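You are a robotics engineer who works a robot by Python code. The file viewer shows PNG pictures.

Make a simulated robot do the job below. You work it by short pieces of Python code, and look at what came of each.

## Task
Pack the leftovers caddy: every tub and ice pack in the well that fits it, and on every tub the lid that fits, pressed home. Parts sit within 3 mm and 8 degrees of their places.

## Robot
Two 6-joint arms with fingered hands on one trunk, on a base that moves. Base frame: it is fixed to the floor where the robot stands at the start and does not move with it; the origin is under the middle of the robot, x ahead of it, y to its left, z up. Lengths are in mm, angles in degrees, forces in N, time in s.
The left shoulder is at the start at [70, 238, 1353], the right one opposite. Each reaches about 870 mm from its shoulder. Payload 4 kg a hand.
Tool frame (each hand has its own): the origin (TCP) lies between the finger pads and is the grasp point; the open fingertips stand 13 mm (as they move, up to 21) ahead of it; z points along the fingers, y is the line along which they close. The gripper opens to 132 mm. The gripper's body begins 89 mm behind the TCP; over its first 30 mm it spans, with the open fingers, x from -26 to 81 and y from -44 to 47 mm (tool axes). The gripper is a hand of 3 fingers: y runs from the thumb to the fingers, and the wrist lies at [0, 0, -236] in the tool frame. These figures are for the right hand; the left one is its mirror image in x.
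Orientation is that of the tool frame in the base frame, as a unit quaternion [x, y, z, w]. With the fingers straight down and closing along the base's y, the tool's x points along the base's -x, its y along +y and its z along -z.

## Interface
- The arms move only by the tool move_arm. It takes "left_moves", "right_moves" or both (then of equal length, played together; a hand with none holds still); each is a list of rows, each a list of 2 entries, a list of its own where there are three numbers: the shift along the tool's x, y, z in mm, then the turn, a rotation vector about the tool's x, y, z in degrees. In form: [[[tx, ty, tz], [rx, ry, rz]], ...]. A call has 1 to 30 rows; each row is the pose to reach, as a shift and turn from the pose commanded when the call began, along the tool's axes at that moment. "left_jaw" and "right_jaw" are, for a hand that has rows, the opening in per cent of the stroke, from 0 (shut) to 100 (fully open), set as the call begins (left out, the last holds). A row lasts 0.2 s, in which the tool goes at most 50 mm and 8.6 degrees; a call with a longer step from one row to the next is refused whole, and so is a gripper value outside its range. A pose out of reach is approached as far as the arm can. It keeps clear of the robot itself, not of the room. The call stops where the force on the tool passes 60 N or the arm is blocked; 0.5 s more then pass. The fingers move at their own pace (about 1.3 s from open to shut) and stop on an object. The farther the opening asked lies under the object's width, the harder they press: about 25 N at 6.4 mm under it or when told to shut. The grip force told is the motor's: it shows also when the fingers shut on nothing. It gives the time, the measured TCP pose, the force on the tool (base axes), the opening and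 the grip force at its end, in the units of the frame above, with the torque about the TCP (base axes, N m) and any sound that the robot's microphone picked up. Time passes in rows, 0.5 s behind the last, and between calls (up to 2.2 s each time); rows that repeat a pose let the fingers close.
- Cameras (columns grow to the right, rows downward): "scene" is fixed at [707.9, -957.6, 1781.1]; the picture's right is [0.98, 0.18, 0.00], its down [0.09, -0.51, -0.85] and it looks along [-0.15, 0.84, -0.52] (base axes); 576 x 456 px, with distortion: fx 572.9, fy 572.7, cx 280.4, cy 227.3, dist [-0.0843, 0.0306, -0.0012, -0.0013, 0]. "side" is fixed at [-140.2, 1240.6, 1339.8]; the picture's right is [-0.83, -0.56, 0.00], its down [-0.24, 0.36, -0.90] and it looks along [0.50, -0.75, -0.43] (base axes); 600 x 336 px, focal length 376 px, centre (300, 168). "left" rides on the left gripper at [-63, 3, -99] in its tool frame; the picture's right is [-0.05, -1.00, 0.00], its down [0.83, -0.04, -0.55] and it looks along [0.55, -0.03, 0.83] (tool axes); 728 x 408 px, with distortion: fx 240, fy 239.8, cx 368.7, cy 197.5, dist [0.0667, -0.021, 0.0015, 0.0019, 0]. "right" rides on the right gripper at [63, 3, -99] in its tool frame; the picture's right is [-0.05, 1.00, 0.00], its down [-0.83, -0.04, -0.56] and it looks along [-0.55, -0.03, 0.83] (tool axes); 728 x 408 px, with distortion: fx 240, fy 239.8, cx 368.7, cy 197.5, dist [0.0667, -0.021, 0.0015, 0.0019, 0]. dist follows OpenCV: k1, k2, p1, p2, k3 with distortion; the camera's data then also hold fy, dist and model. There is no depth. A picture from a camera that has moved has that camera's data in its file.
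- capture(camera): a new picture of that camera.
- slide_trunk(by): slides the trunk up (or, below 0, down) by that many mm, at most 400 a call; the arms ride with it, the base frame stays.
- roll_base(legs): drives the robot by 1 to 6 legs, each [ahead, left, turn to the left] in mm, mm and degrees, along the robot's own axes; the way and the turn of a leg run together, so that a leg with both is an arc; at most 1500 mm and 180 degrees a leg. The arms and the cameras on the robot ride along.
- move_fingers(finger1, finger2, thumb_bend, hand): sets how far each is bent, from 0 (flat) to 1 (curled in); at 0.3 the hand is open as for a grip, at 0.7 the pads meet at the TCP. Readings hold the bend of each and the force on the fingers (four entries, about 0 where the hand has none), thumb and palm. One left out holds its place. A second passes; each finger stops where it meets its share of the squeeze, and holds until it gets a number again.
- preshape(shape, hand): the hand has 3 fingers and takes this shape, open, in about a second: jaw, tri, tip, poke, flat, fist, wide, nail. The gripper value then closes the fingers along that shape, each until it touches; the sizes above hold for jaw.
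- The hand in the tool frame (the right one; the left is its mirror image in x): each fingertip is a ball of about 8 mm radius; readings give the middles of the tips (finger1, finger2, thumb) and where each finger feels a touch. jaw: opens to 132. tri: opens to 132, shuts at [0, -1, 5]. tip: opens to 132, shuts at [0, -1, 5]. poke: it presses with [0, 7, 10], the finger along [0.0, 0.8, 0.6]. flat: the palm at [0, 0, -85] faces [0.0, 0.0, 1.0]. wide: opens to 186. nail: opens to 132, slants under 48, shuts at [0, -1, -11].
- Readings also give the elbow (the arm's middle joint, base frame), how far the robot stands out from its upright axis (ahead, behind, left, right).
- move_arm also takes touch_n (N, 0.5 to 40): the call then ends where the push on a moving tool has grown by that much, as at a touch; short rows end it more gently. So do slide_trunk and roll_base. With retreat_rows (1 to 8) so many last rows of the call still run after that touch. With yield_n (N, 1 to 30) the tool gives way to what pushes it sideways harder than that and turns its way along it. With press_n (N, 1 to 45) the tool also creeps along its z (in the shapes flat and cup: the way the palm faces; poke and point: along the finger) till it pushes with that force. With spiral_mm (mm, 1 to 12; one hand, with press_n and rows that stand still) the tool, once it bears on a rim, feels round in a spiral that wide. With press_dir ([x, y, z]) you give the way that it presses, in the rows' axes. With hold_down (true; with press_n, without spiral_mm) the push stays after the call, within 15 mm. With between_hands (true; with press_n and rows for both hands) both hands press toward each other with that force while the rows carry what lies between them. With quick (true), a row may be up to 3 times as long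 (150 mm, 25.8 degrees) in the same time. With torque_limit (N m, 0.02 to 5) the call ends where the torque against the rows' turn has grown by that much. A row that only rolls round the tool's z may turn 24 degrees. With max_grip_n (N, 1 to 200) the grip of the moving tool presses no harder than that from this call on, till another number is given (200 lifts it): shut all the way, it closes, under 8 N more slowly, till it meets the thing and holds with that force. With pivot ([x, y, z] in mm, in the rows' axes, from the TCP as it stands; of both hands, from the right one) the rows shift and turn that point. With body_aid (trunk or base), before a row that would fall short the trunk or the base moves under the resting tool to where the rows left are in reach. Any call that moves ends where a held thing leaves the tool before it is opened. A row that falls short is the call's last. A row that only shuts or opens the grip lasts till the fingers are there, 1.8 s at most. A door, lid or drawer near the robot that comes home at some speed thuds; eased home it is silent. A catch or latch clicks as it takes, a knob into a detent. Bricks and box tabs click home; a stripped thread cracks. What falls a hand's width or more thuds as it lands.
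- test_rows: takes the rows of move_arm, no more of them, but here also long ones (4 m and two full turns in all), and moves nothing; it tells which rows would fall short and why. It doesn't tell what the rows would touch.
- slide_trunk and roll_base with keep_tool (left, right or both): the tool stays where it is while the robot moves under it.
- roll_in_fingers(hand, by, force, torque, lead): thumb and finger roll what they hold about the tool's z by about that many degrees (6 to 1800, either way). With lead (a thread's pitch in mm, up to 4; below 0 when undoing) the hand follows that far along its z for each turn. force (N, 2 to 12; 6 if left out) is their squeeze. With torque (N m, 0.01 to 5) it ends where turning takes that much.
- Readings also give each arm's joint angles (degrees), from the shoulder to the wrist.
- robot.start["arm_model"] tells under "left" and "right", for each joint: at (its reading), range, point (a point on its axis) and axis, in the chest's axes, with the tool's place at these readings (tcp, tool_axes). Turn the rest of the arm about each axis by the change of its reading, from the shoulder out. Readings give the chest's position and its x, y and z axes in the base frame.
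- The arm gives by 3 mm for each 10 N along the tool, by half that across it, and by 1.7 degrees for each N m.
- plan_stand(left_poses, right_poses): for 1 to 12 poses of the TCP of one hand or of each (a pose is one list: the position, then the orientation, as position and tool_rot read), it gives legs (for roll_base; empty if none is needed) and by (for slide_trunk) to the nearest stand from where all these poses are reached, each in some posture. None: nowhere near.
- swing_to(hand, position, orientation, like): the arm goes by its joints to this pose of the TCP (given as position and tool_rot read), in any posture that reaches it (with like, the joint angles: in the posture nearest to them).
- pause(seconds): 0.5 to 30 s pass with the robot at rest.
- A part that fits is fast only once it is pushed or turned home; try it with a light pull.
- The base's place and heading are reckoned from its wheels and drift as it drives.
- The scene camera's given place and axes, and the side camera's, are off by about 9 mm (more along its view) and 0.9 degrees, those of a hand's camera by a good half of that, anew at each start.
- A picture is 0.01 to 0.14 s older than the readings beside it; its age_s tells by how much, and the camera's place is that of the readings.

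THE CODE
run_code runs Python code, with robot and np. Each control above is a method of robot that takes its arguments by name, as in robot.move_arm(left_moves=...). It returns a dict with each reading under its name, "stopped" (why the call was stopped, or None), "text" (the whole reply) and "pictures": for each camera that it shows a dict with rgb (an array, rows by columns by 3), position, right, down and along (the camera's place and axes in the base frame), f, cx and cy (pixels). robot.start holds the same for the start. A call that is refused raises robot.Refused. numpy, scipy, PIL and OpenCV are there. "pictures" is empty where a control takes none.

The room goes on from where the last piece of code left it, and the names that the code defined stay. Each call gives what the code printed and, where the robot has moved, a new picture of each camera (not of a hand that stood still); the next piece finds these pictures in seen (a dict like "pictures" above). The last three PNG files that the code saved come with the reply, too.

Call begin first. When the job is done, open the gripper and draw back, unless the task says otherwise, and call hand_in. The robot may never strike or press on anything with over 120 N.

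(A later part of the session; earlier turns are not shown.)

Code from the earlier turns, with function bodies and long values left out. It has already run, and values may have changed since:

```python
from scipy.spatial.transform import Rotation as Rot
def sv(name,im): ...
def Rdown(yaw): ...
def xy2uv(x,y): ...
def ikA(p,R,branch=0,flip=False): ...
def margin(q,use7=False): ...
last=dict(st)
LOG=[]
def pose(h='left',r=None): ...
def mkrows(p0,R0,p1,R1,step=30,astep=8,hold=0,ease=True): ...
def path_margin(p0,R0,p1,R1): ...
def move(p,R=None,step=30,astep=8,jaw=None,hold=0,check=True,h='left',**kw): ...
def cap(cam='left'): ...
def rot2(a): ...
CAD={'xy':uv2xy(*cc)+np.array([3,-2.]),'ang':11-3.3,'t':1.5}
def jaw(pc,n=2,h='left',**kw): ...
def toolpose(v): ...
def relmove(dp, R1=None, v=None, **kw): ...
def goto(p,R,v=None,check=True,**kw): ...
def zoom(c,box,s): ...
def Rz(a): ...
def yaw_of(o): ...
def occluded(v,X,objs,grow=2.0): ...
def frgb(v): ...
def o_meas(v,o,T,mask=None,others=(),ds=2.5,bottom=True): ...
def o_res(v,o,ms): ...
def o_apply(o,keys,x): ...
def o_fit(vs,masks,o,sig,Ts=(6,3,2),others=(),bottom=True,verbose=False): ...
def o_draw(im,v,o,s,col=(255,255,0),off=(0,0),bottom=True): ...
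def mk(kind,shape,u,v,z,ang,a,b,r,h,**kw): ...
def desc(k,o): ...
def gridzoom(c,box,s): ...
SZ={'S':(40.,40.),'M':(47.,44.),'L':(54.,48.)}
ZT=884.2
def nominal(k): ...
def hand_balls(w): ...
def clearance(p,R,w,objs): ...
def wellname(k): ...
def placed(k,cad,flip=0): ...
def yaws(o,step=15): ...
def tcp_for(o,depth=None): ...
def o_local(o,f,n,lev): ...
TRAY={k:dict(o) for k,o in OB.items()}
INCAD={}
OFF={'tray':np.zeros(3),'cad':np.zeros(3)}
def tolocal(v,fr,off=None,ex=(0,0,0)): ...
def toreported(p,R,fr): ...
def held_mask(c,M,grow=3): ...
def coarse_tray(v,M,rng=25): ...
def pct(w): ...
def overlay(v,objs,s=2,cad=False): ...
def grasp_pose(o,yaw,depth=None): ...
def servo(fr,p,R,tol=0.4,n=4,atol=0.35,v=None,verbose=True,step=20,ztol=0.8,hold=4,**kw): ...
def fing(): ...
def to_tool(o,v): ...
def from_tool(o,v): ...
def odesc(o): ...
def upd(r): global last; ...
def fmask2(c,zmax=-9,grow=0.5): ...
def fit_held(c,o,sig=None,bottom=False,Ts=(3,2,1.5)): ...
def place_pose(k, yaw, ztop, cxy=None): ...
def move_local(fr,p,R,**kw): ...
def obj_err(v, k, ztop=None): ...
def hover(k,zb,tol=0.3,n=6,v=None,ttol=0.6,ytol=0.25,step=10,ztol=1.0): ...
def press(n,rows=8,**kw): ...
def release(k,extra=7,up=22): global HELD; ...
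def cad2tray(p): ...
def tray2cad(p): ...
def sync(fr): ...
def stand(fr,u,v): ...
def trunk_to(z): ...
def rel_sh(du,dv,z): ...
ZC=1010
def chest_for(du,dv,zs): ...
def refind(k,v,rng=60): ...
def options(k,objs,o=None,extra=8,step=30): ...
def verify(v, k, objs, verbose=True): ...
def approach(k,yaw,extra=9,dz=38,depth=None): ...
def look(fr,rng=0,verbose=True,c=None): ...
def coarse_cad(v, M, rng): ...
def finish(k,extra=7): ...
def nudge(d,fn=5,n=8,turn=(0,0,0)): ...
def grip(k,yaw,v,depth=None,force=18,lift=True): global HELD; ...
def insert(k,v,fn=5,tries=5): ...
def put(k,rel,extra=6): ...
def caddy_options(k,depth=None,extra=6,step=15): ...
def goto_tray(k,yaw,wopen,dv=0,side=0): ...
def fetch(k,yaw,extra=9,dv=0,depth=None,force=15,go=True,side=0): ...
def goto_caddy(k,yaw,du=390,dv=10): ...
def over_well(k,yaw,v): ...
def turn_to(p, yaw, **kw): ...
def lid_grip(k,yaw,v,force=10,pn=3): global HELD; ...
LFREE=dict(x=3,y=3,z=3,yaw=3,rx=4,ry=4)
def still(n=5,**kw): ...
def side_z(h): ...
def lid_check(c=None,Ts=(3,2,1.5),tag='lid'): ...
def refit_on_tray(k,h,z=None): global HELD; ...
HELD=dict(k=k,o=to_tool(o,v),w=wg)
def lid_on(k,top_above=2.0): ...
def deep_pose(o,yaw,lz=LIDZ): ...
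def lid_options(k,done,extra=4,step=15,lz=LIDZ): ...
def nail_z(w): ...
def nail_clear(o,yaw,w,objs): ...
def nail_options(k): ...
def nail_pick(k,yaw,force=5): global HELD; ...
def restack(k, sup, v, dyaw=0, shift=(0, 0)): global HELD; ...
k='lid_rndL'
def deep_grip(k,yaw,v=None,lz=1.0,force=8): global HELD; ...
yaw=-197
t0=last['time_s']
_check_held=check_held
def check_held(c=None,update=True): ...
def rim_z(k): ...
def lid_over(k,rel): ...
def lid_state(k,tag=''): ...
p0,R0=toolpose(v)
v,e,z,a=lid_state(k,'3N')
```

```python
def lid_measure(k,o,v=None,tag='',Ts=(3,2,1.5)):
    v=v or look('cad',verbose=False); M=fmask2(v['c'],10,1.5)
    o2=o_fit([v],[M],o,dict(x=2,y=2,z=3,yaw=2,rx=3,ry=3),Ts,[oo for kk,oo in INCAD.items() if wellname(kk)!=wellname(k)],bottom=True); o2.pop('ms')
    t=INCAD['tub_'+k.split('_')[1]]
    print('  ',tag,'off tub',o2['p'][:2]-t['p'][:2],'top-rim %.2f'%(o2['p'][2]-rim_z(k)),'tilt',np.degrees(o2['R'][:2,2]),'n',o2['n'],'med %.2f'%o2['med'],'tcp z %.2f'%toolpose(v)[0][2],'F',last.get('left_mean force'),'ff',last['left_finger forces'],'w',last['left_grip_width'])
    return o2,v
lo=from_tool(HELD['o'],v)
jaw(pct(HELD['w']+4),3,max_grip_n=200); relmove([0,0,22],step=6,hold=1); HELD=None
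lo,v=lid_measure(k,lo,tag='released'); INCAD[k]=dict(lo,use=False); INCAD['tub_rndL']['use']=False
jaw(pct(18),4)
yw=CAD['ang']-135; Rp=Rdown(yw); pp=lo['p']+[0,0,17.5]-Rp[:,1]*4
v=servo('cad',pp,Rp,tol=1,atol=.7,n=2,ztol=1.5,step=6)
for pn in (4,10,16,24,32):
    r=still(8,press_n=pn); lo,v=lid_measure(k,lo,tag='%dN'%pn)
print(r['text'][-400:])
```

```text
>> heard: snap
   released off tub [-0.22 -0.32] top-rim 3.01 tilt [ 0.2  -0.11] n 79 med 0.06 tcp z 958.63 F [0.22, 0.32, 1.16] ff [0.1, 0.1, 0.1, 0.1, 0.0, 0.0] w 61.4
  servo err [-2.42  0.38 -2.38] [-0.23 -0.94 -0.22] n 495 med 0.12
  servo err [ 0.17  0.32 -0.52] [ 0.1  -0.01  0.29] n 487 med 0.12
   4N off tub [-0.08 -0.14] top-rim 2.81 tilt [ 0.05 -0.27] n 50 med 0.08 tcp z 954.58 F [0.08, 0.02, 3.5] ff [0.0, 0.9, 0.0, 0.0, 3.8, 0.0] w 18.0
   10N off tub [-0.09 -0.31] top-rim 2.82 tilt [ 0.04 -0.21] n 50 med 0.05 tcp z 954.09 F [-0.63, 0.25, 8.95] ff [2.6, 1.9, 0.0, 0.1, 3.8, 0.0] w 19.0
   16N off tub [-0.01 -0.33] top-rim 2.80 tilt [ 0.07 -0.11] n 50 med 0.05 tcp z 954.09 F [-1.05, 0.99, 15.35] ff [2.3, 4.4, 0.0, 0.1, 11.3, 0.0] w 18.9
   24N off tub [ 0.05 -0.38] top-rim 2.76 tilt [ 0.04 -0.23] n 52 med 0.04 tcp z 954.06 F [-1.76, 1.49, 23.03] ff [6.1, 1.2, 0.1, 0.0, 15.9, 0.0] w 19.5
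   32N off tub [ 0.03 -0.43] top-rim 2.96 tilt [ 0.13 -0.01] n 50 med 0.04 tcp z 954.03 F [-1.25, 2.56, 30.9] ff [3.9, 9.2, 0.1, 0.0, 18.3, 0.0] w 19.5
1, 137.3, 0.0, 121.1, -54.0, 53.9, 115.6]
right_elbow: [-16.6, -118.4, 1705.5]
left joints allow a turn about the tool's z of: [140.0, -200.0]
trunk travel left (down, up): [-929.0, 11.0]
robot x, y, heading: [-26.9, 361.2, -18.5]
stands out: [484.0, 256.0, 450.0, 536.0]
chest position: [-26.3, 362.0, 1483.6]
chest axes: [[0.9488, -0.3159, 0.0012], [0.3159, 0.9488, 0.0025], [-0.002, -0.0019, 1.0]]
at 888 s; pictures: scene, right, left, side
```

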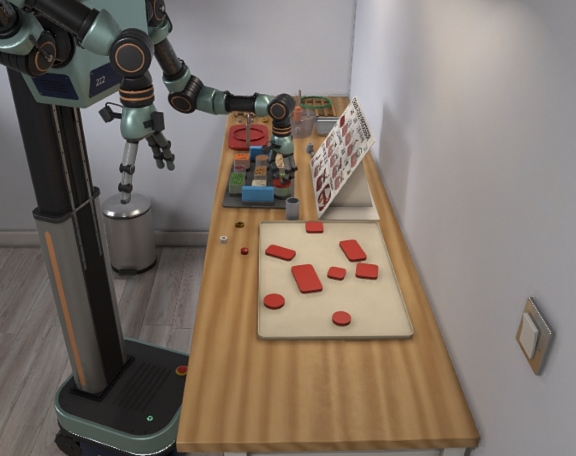

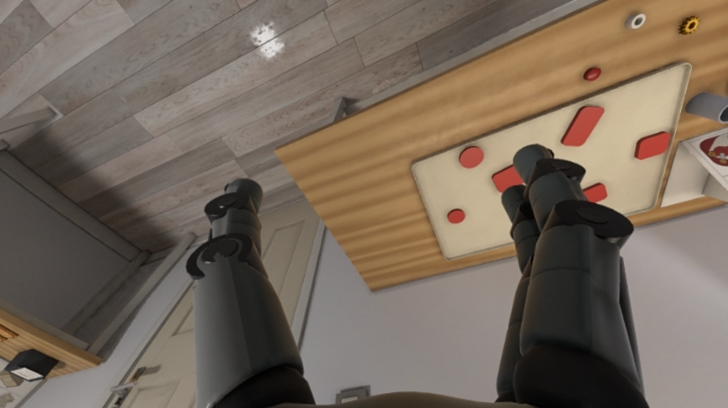

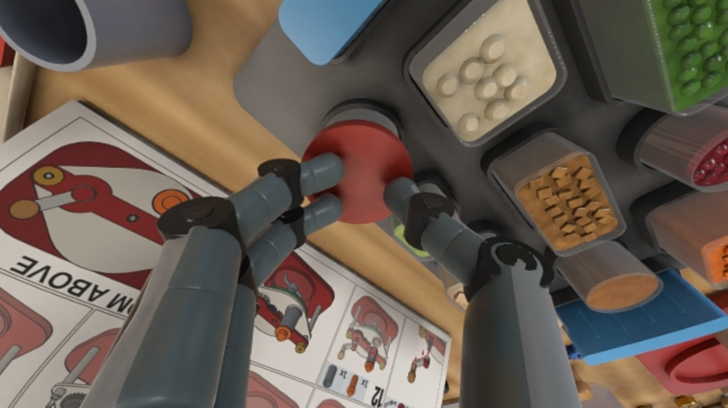

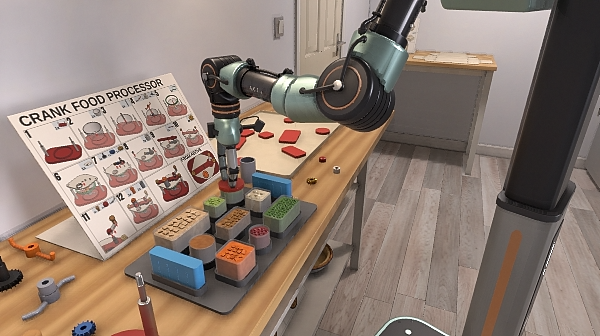

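```python
relmove([0,0,35],step=8,hold=2); jaw(pct(60),3)
lo,v=lid_measure(k,lo,tag='final'); INCAD[k]=dict(lo,use=True)
def hide_tub(k):
    t='tub_'+k.split('_')[1]; INCAD[t]['use']=False
for i,r in enumerate(LOG):
    if 'heard' in r.get('text',''):
        for rr in [x for x in LOG[i-4:i+2] if 'left_position' in x]: print(rr['time_s'],rr['left_position'],rr['left_wrist_force'],rr.get('left_mean force'),rr['left_grip_width'],rr['left_finger_force'],rr.get('heard'))
```

```text
final off tub [-0.11 -0.46] top-rim 3.10 tilt [ 0.11 -0.03] n 78 med 0.06 tcp z 974.66 F [-0.32, 0.1, -0.03] ff [0.1, 0.0, 0.0, 0.0, 0.1, 0.1] w 60.5
871.0 [502.4, 600.5, 938.7] [0.6, 0.5, 1.0] [0.1, 0.01, -0.27] 52.9 7.9 None
872.4 [502.3, 600.3, 938.3] [0.7, -0.7, 2.1] [0.04, 0.11, 2.72] 53.0 8.3 None
873.8 [503.3, 602.0, 937.1] [0.0, -0.2, 0.5] [0.22, 0.32, 1.16] 61.4 0.1 snap
875.1 [503.3, 601.6, 960.0] [-0.2, -0.9, 0.4] None 61.4 0.2 None
at 891 s; pictures: scene, right, left, side
```

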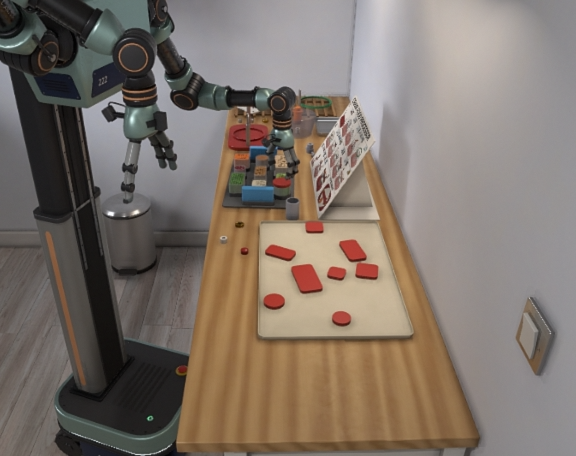

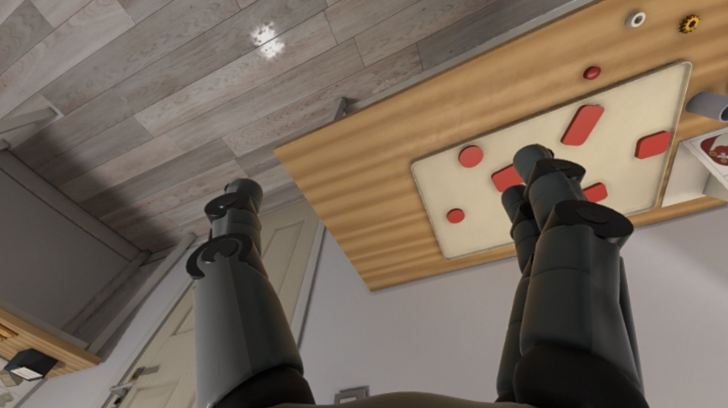

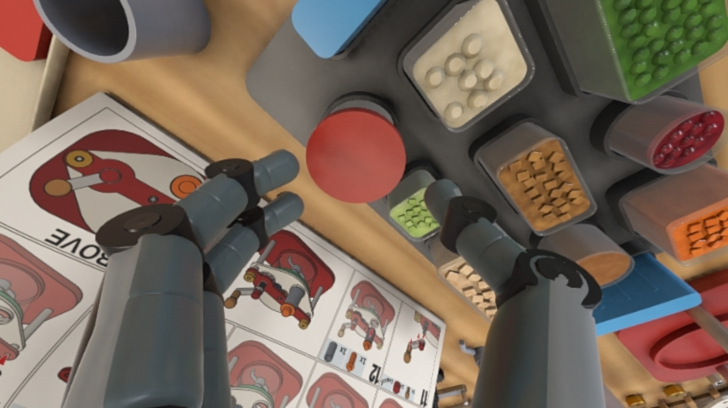

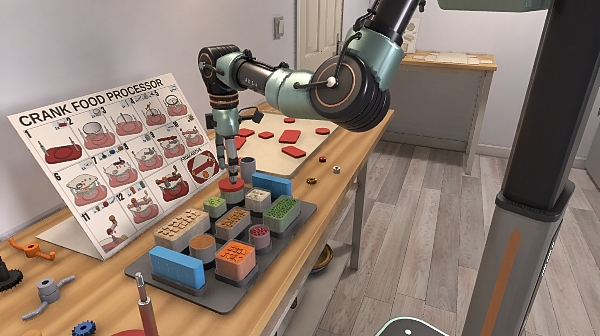

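```python
def tray_stand(k,yaw,target):
    # a stand from which both the lid and the stacking place are in reach
    a=xy2uv(*TRAY[k]['p'][:2]); b=xy2uv(*target[:2]); us=float(np.clip(max(a[0],b[0])-460,130,232)); vs=(a[1]+b[1])/2-15
    p,R=pose()
    if p[2]<ZC-3: move(np.r_[p[:2],ZC])
    turn_to(rel_sh(min(a[0]-us,400),np.clip(a[1]-vs,-60,40),ZC),yaw-OFF['cad'][2],jaw=pct(70))
    sync('cad'); stand('tray',us,vs); v=look('tray',rng=22)
    if v['nfit']<50 or v['med']>0.25:
        sv('a.png',overlay(v,TRAY.values())); raise Exception('poor tray fit')
    return v
def lower_for(pts,yaw):
    # go down over the first point, with the trunk at a height that suits all points
    ds=[]
    for q in pts:
        pr,_=toreported(np.r_[q[:2],0],np.eye(3),'tray'); ds.append(rot2(-last['robot x, y, heading'][2]-20)@(pr[:2]-rel_sh(0,0,0)[:2]))
    best=[]
    for cz in range(1486,1380,-10):
        mg=min(margin(ikA(np.r_[rot2(20)@d+[67.5,237.1],z-cz],Rdown(-70),0,True)) for d in ds for z in (880,960)); best.append((min(mg,8)+cz*1e-3,cz))
    mg,cz=max(best); print('  reach',np.array(ds).tolist(),'trunk',cz,round(mg,1))
    if cz<1480:
        dd=last['chest position'][2]-cz; p=pose()[0]; move(np.r_[p[:2],965+dd]); trunk_to(cz)
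    else: p=pose()[0]; move(np.r_[p[:2],965])
    move_local('tray',np.r_[pts[0][:2],950],Rdown(yaw),hold=1)
def restack(k,v,xy,ztop,dyaw=0,regrip=True):
    global HELD
    p0,R0=toolpose(v); o=from_tool(HELD['o'],v); xy=np.array(xy)
    R1=Rz(dyaw)@R0; p1=np.r_[xy,o['p'][2]]-R1@HELD['o']['p']; up=892.6-ZT+7
    mg,q=path_margin(*toreported(p0,R0,'tray'),*toreported(p1,R1,'tray')); assert mg>0,(mg,q)
    rows=[[(R0.T@[0,0,z]).tolist(),[0,0,0]] for z in (up*.4,up*.8,up)]
    for t,rv in mkrows(p0,R0,p1,R1,35,8.2): rows.append([(np.array(t)+R0.T@[0,0,up]).tolist(),rv])
    r=upd(robot.move_arm(left_moves=rows)); c=lid_check(None,(5,3,1.5))
    if last['left_finger_force']<1.5 or r['stopped']: raise Exception('lid lost')
    v=look('tray',c=c,verbose=False); o=from_tool(HELD['o'],v); e=xy-o['p'][:2]; gap=o['p'][2]-o['h']-ztop; print('  over support err',e,'gap %.1f'%gap)
    p0,R0=toolpose(v)
    r=upd(robot.move_arm(left_moves=[[(R0.T@np.r_[e,-max(gap-3,0)*min(1,(i+1)/3)]).tolist(),[0,0,0]] for i in range(3)]))
    still(5,press_n=1.5)
    c=lid_check(); v=look('tray',c=c,verbose=False); hw=from_tool(HELD['o'],v); print('  set down at z %.1f'%hw['p'][2],'err',xy-hw['p'][:2])
    jaw(pct(HELD['w']+6),3); relmove([0,0,38],step=10); HELD=None
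    TRAY[k]=dict(hw,R=Rz(yaw_of(hw)),p=np.r_[hw['p'][:2],ztop+hw['h']])
    if regrip: upd(robot.preshape(shape='jaw',hand='left')); jaw(pct(2*hw['b']+7),4)
    return refit_on_tray(k,TRAY[k],TRAY[k]['p'][2])
def near_yaw(o,y):
    per={'sq':90,'rect':180,'rnd':1e-6}[o['shape']]; return y+((yaw_of(o)-y+per/2)%per-per/2)
def hover(k,zb,tol=0.3,n=6,v=None,ttol=0.6,ytol=0.25,step=10,ztol=1.0):
    for i in range(n+1):
        v=v or look('cad',verbose=False)
        if HELD['o']['kind']=='lid':
            h=fit_held(v['c'],HELD['o'],LFREE,bottom=True,Ts=(4,2,1.5)); HELD['o']=h
            if h['n']<30 or last['left_finger_force']<2: raise Exception('lid in hand doubtful')
        e,z,a,bot=obj_err(v,k)
        print('  hover err',e,'zb %.2f'%z,a,'n',v['nfit'],'med %.2f'%v['med'])
        a=a*np.array([abs(a[0])>ttol,abs(a[1])>ttol,abs(a[2])>ytol])
        if (np.linalg.norm(e)<tol and abs(z-zb)<ztol and not a.any()) or i==n: return v
        p0,R0=toolpose(v); g=1.0 if np.linalg.norm(e)>1.5 else 0.6; dR=Rot.from_rotvec(np.radians(a*0.9)).as_matrix()
        dz=(zb-z) if abs(z-zb)>=ztol else 0
        r=relmove(np.r_[e*g,dz]+dR@(p0-bot)-(p0-bot),dR@R0,v,hold=5,step=step)
        if r['stopped']: raise Exception('stopped')
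        v=None
def lid_over(k,rel):
    t=INCAD['tub_'+k.split('_')[1]]; HELD['xy']=t['p'][:2].copy(); HELD['ang']=yaw_of(t); yaw=CAD['ang']+rel
    relmove([0,0,min(ZC-pose()[0][2],965-pose()[0][2]+(last['chest position'][2]>1475)*50)],step=25)
    v=goto_caddy(k,yaw); h=HELD['o']
    ph,Rh=place_pose(k,yaw,rim_z(k)+3,t['p'][:2]); print('  clearance',clearance(ph,Rh,HELD['w']+4,{kk:oo for kk,oo in INCAD.items() if wellname(kk)!=wellname(k)}))
    goto(np.r_[ph[:2],985],Rh,v,check=False,hold=3)
    v=hover(k,956,tol=1.0,n=3,ztol=3,ttol=1.2)
    v=hover(k,rim_z(k)+2.5,v=v,step=6,tol=0.45,n=8,ttol=0.9,ytol=0.35)
    return v
def lid_seat(k,v,tries=3):
    e,z,a,bot=obj_err(v,k); n0=len(LOG)
    for i in range(tries):
        p0,R0=toolpose(v)
        r=upd(robot.move_arm(left_moves=[[(R0.T@np.r_[e*(.5 if i==0 else 1.0),0]).tolist(),[0,0,0]]]*9,press_n=3)); v,e,z,a=lid_state(k,'3N')
        if z<4.3 and np.abs(a[:2]).max()<2: break
    else: return v,False
    still(6,press_n=7); v,e,z,a=lid_state(k,'7N')
    return v,True
def lid_finish(k,v,rel,extra=4):
    global HELD
    lo=from_tool(HELD['o'],v)
    jaw(pct(HELD['w']+extra),3); relmove([0,0,24],step=6,hold=1); HELD=None; hide_tub(k)
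    lo,v=lid_measure(k,lo,tag='released'); INCAD[k]=dict(lo,use=False)
    if lo['p'][2]-rim_z(k)>4.6 or np.abs(np.degrees(lo['R'][:2,2])).max()>2: raise Exception('lid not sitting right')
    jaw(pct(14),4)
    Rp=Rdown(near_yaw(lo,CAD['ang']+rel)); xs=[0] if lo['shape']!='rect' else [0,-(lo['a']-26),lo['a']-26]
    for x in xs:
        pp=lo['p']+[0,0,18.5]-Rp[:,1]*2+Rp[:,0]*x
        v=servo('cad',pp,Rp,tol=1.5,atol=1.0,n=2,ztol=1.5,step=8,verbose=False,hold=2)
        still(6,press_n=5); still(6,press_n=18); l2,v=lid_measure(k,lo,tag='18N at %d'%x)
        relmove([0,0,9],step=5)
    relmove([0,0,25],step=10,jaw=pct(75),hold=3)
    lo,v=lid_measure(k,lo,tag='final'); INCAD[k]=dict(lo,use=True); return v
k='lid_sqM'; print(nail_options(k)); yaw=near_yaw(TRAY[k],-79); sup=TRAY['lid_rectS']; ys=near_yaw(sup,-17); print(yaw,ys)
v=tray_stand(k,yaw,sup['p']); lower_for([TRAY[k]['p'],sup['p']],yaw)
v=nail_pick(k,yaw); v=restack(k,v,sup['p'][:2],sup['p'][2],ys-yaw)
sv('a.png',overlay(v,TRAY.values()))
```

```text
[(np.float64(-258.7), 75.4, 'lid_rectM'), (np.float64(-168.7), 54.6, 'lid_rectM'), (np.float64(-78.7), 63.9, 'lid_rectM'), (np.float64(11.3), 64.8, 'lid_rectM')]
-78.67932846899475 -16.784520586372622
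look tray [-34.49 105.14   9.34  -1.64   0.01   0.01] n 162 med 0.08
  reach [[452.56511408097714, 74.00324169778084], [349.03373766421805, -61.70002796264953]] trunk 1486 9.5
  servo err [ -3.03  -1.72 -46.69] [ 0.06 -0.07  0.17] n 92 med 0.12
  servo err [-0.42  2.39  0.3 ] [-0.07  0.26 -0.31] n 86 med 0.12
  servo err [ 0.36 -0.29  0.43] [ 0.26 -0.09  0.06] n 86 med 0.12
  verify lid_sqM shift [0.01 0.  ] turn 0.09 inlier frac 0.84
  servo err [  0.36  -0.28 -12.59] [ 0.26 -0.09  0.04] n 86 med 0.12
  servo err [ 0.28  0.16 -0.27] [ 0.24 -0.24  0.05] n 75 med 0.09
  verify lid_sqM shift [0.03 0.  ] turn -0.05 inlier frac 0.70
  w 56.3 gf 0.0 ff [0.2, 1.6, 0.0, 0.1, 1.9, 0.0] touch [None, [13.0, 33.7, 4.2], [1.1, -35.3, 3.4]] F [-0.6, 0.7, 3.7] tips [[-12.3, 36.7, -5.0], [12.1, 36.2, -4.9], [-0.3, -37.2, -6.0]]
  w 52.0 gf 1.0 ff [2.1, 2.2, 0.0, 0.1, 1.1, 0.0] touch [[-9.8, 30.0, -1.5], [13.3, 28.4, -0.5], [0.3, -25.6, -9.7]] F [0.0, 0.0, 3.2] tips [[-12.1, 32.6, -8.0], [12.2, 32.9, -8.3], [1.1, -34.1, -9.5]]
  w 50.8 gf 4.9 ff [2.7, 2.7, 0.1, 0.1, 3.2, 0.0] touch [[-10.5, 28.4, -4.7], [12.5, 28.2, -4.4], [0.3, -25.4, -10.3]] F [0.9, 2.0, 2.4] tips [[-12.7, 32.5, -9.4], [12.6, 33.5, -9.5], [0.2, -32.5, -9.6]]
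   lid p [ 0.46 -0.01 -9.61]  tilt(x,y) [-0.42  0.97] yaw 90.15 n 87 med 0.11 edge z f/t [-9.17, -10.05] w 50.8
   lid p [ 0.42  0.02 -9.38]  tilt(x,y) [-0.15  1.56] yaw 89.95 n 79 med 0.15 edge z f/t [-8.67, -10.09] w 50.8
  over support err [ 1.32 -1.63] gap 9.5
   lid p [  0.33  -0.03 -10.24]  tilt(x,y) [0.04 0.58] yaw 90.17 n 79 med 0.10 edge z f/t [-9.98, -10.5] w 50.8
  set down at z 901.4 err [ 1.45 -1.46]
lid_sqM    uv [532.99 246.54] z 900.9 ang 61.7 size 52.1 x 52.1 r 11.3 h 8.8 z0 892.1 fd 0.0 n 78 med 0.09
at 923 s; pictures: scene, right, left, side, a.png
```

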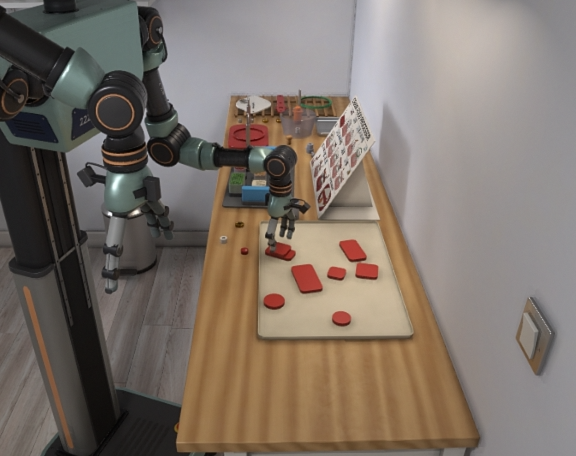

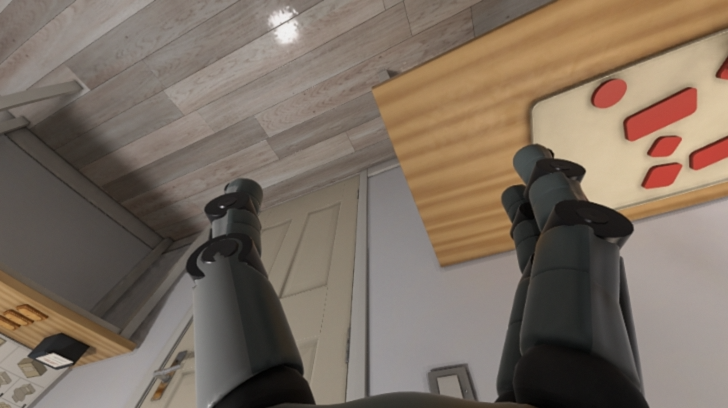

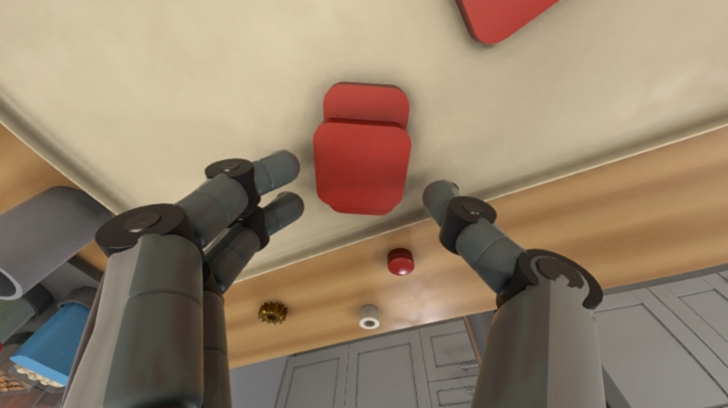

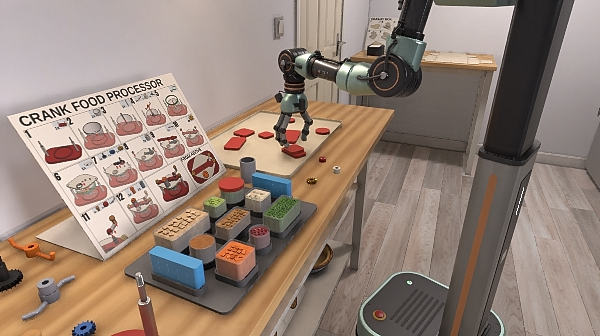

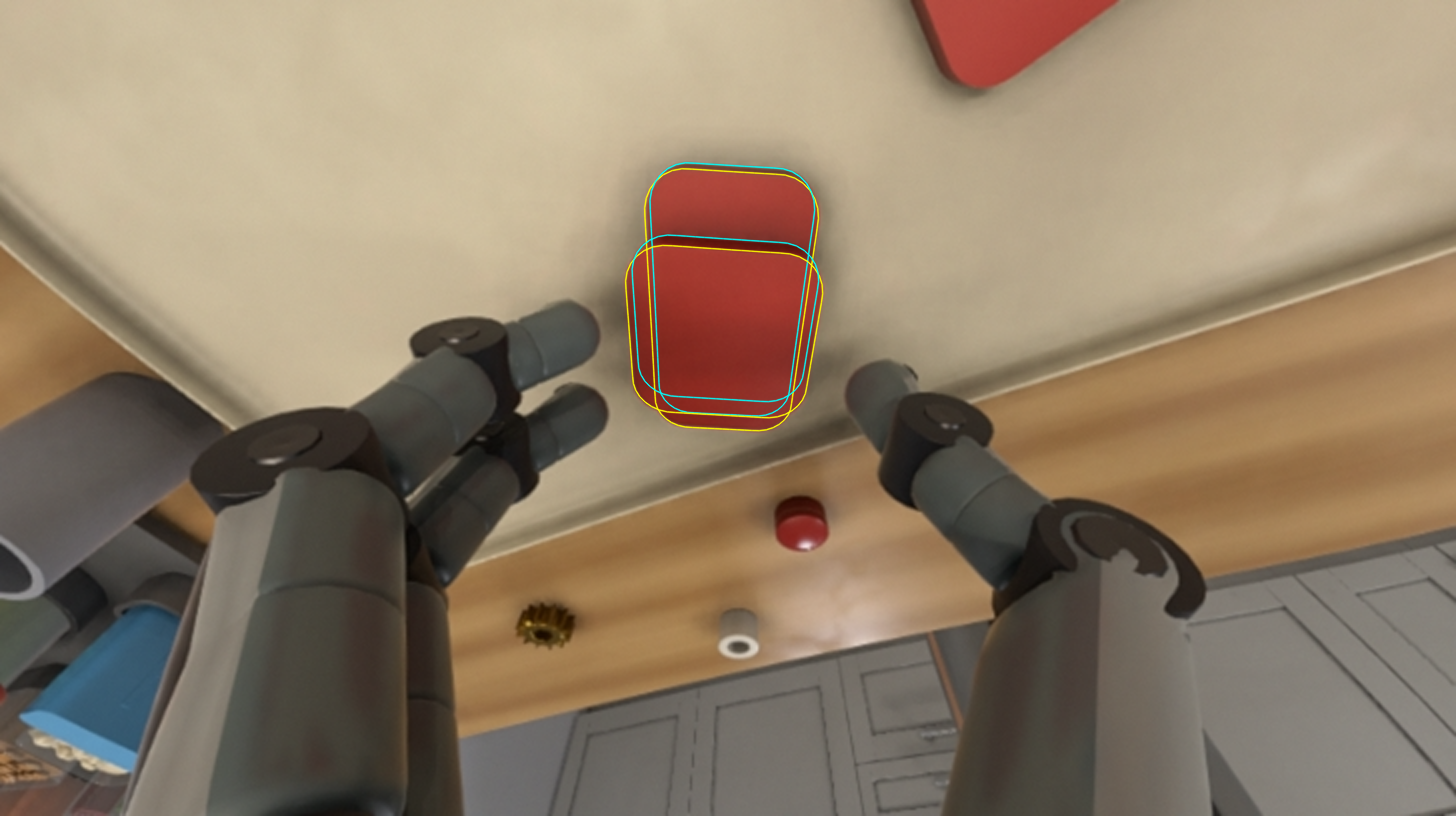

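```python
import inspect
print(lid_options(k,['lid_rndL']))
desc(k,TRAY[k])
deep_grip(k,ys,v,lz=1.5)
c=cap(); sv('a.png',zoom(c,(180,60,560,380),3))
```

```text
[(0, 1.3, 'ice_mid'), (-180, -1.1, 'ice_mid'), (-270, -3.1, 'lid_rndL'), (-90, -3.4, 'lid_rndL')]
lid_sqM    uv [532.99 246.54] z 900.9 ang 61.7 size 52.1 x 52.1 r 11.3 h 8.8 z0 892.1 fd 0.0 n 78 med 0.09
  servo err [-0.07  1.67 -7.83] [-0.2  -0.5   0.37] n 140 med 0.14
  servo err [ 0.09 -1.03  0.02] [ 0.17  0.2  -0.11] n 140 med 0.12
  servo err [ 0.14 -0.27 -0.32] [ 0.16  0.19 -0.13] n 140 med 0.13
  verify lid_sqM shift [-0.02  0.06] turn 0.08 inlier frac 0.72
  servo err [  0.14  -0.27 -18.32] [ 0.16  0.19 -0.13] n 140 med 0.13
  servo err [-1.27 -0.3  -1.19] [-0.29  0.24 -0.14] n 130 med 0.19
  servo err [-0.21  0.67 -0.53] [0.03 0.39 0.38] n 124 med 0.19
  servo err [-0.18 -0.34 -0.3 ] [ 0.22 -0.11 -0.14] n 128 med 0.19
  w 47.8 gf 7.8 ff [3.7, 3.7, 0.1, 0.0, 7.3, 0.0] touch [[-10.9, 26.2, 4.7], [12.3, 25.9, 5.3], [0.2, -26.4, 3.0]] F [0.4, 0.9, 0.4] tips [[-12.0, 32.6, 5.2], [12.5, 31.9, 4.8], [0.4, -32.0, 2.8]]
   lid p [0.08 0.12 1.03]  tilt(x,y) [0.09 1.05] yaw 90.36 n 79 med 0.10 edge z f/t [1.51, 0.56] w 47.8
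   lid p [0.05 0.13 1.05]  tilt(x,y) [0.47 1.1 ] yaw 90.34 n 83 med 0.16 edge z f/t [1.55, 0.54] w 47.8
at 932 s; pictures: scene, left, side, a.png
```

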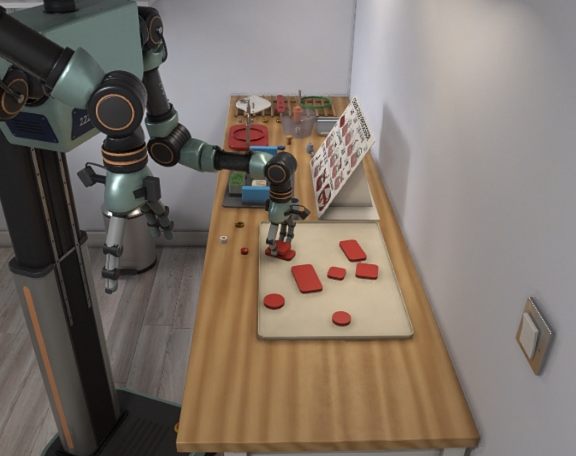

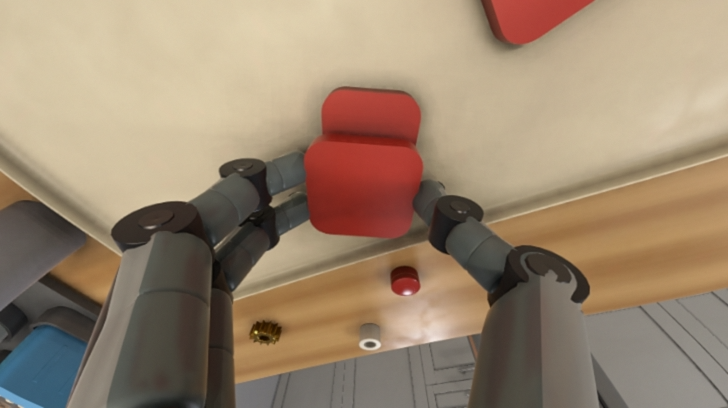

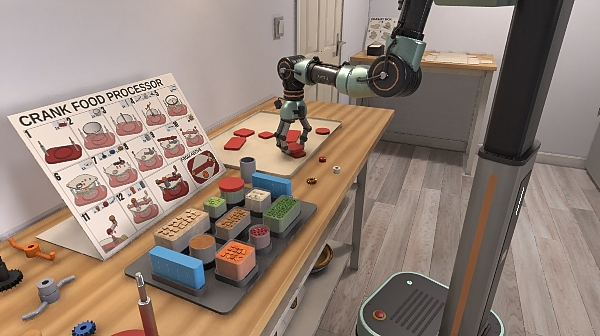

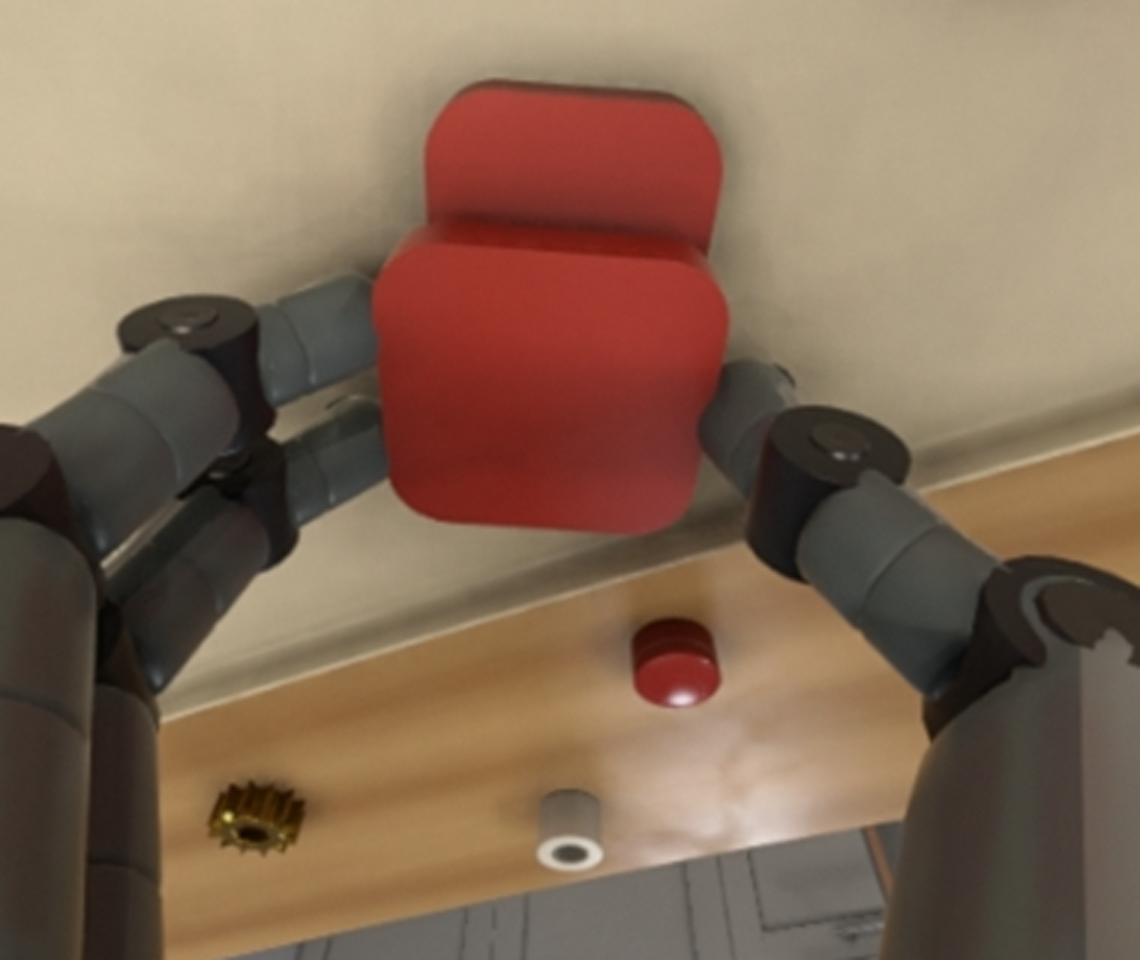

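```python
v=lid_over(k,0)
sv('a.png',overlay(v,list(INCAD.values())+[from_tool(HELD['o'],v)],cad=True))
```

```text
lid p [0.05 0.07 0.95]  tilt(x,y) [0.29 0.46] yaw 90.51 n 89 med 0.11 edge z f/t [1.16, 0.74] w 47.8
look cad [-117.66   56.78   10.13    0.09   -0.14    0.02] n 500 med 0.09
  clearance (1.0, 'ice_mid')
  hover err [-1.47  2.83] zb 974.93 [-0.82 -0.01  0.07] n 458 med 0.08
  hover err [-1.58 -0.16] zb 956.40 [-0.65 -0.02  0.01] n 418 med 0.10
  hover err [ 0.57 -0.72] zb 957.62 [-0.57  0.03 -0.  ] n 411 med 0.09
  hover err [ 0.57 -0.72] zb 957.62 [-0.57  0.03 -0.  ] n 411 med 0.09
  hover err [ 0.48 -1.21] zb 933.96 [-0.38  0.04 -0.09] n 379 med 0.11
  hover err [ 0.58 -0.4 ] zb 934.12 [-0.34  0.02 -0.12] n 382 med 0.10
  hover err [0.54 0.12] zb 934.28 [-0.37  0.01 -0.11] n 385 med 0.10
  hover err [0.57 0.06] zb 934.24 [-0.38  0.   -0.12] n 383 med 0.10
  hover err [-0.43  0.36] zb 934.38 [-0.4   0.01 -0.09] n 385 med 0.10
  hover err [-0.44  0.34] zb 934.40 [-0.39  0.01 -0.12] n 384 med 0.10
  hover err [-0.43  0.31] zb 934.41 [-0.41  0.01 -0.06] n 387 med 0.10
  hover err [ 0.67 -0.03] zb 934.55 [-0.36  0.07 -0.11] n 392 med 0.11
at 954 s; pictures: scene, right, left, side, a.png
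```

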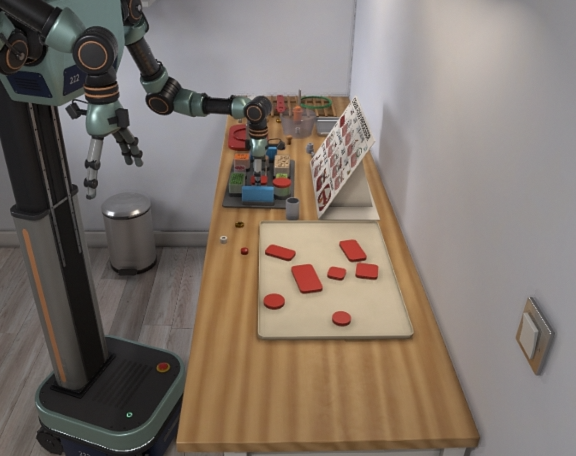

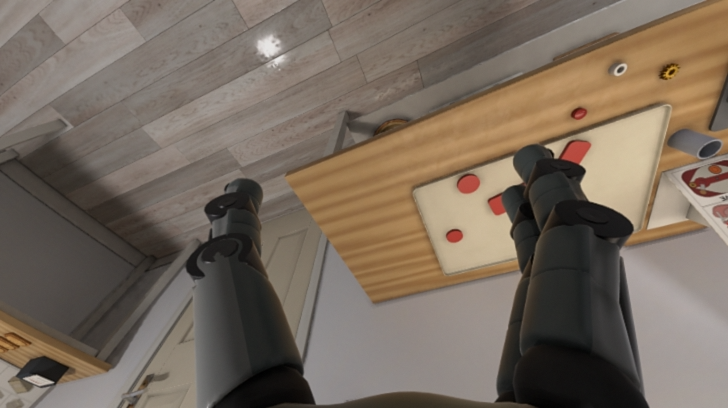

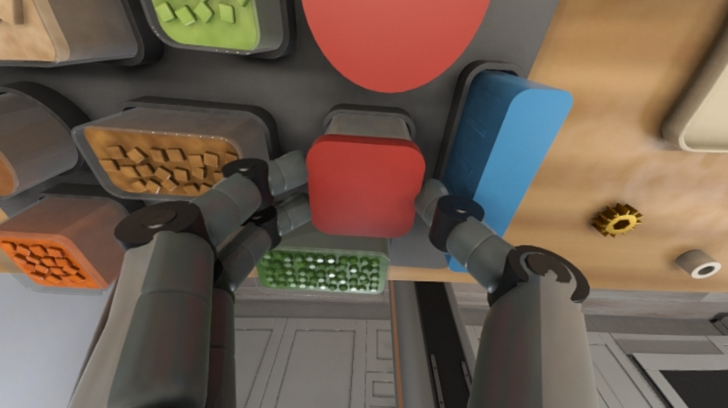

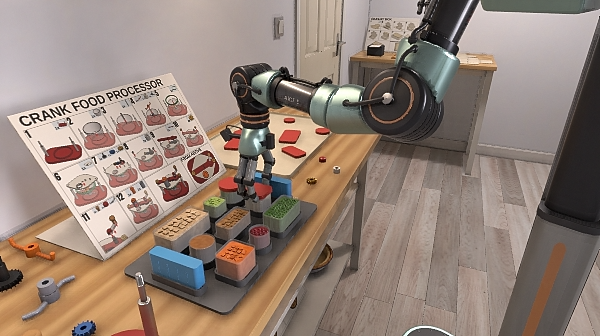

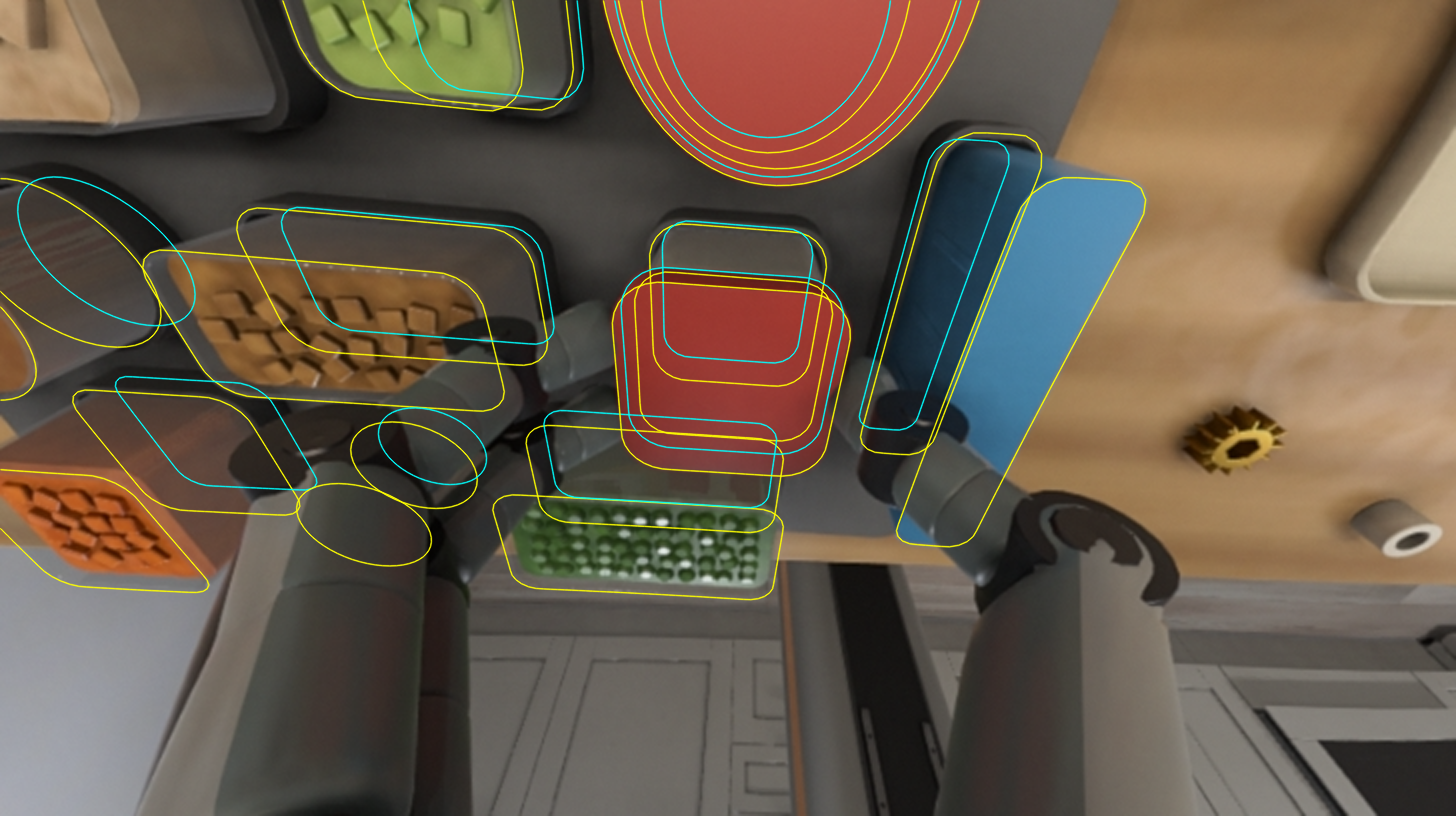

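```python
v,ok=lid_seat(k,v); print(ok)
sv('a.png',zoom(v['c'],(180,40,600,340),3))
```

```text
3N err [-0.22  0.26] top-rim 3.16 tilt/turn [-0.05 -0.04 -0.03] edge z [0.54, 0.24] F [-0.02, 0.0, 0.4] [0.7, -0.7, 2.3] T [-0.02, 0.0, 0.02] gf 7.8 n 90
   7N err [-0.3   0.31] top-rim 3.23 tilt/turn [-0.02  0.04 -0.02] edge z [-0.1, -0.46] F [-0.1, 0.11, 6.07] [-0.9, 0.2, 7.4] T [-0.03, -0.03, 0.01] gf 7.9 n 89
True
at 957 s; pictures: scene, left, side, a.png
```

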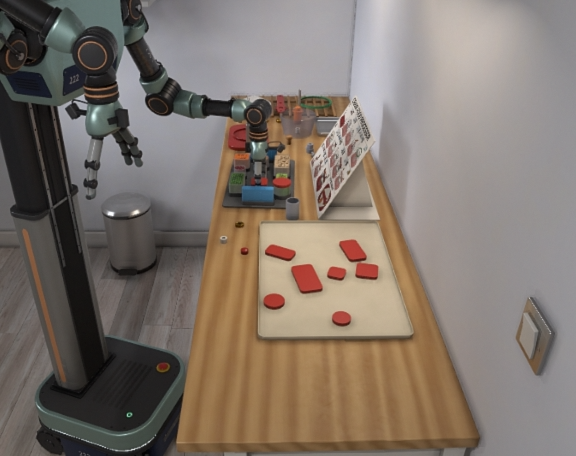

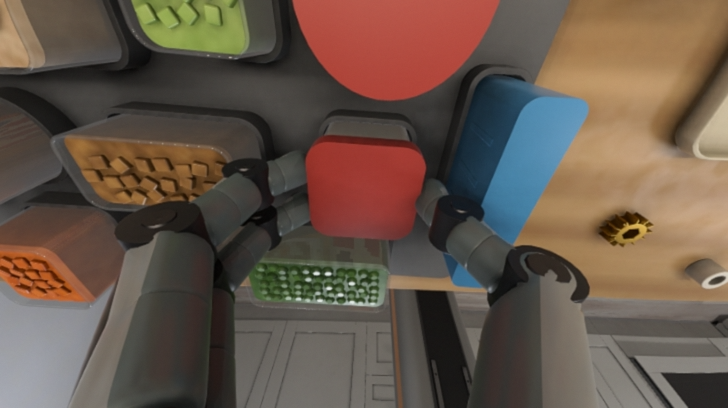

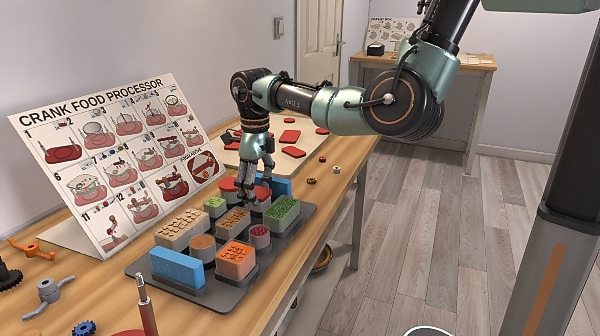

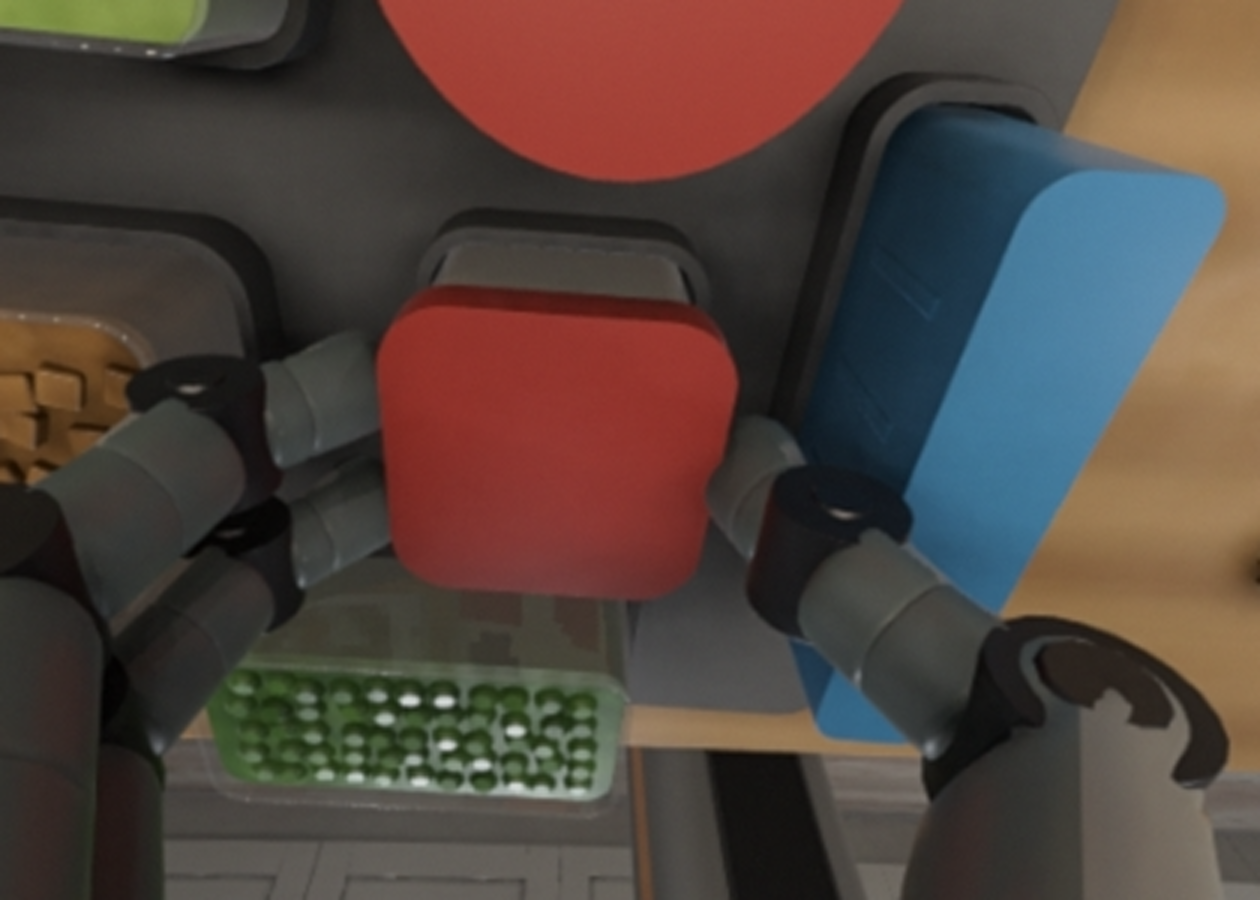

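```python
n0=len(LOG)
v=lid_finish(k,v,0,extra=3)
def sounds(n0=0):
    for i,l in enumerate(LOG[n0:]):
        for ln in l.get('text','').split('\n'):
            if 'heard' in ln.lower(): print(i+n0,l.get('time'),ln)
sounds()
sv('a.png',zoom(v['c'],(180,40,600,340),3))
```

```text
>> heard: snap
   released off tub [-0.08  0.27] top-rim 3.30 tilt [-0.03  0.04] n 89 med 0.09 tcp z 955.00 F [-0.03, -0.15, 0.47] ff [0.1, 0.0, 0.1, 0.0, 0.1, 0.1] w 55.5
   18N at 0 off tub [0.55 0.27] top-rim 3.43 tilt [-0.16 -0.41] n 54 med 0.09 tcp z 950.42 F [-2.36, 1.4, 16.0] ff [6.5, 2.0, 0.1, 0.0, 8.1, 0.0] w 14.4
   final off tub [ 0.63 -0.05] top-rim 3.38 tilt [-0.07  0.09] n 90 med 0.09 tcp z 975.31 F [-0.08, -0.05, 0.06] ff [0.0, 0.1, 0.0, 0.1, 0.0, 0.1] w 75.5
909 None heard: snap
1006 None heard: snap
at 970 s; pictures: scene, left, side, a.png
```

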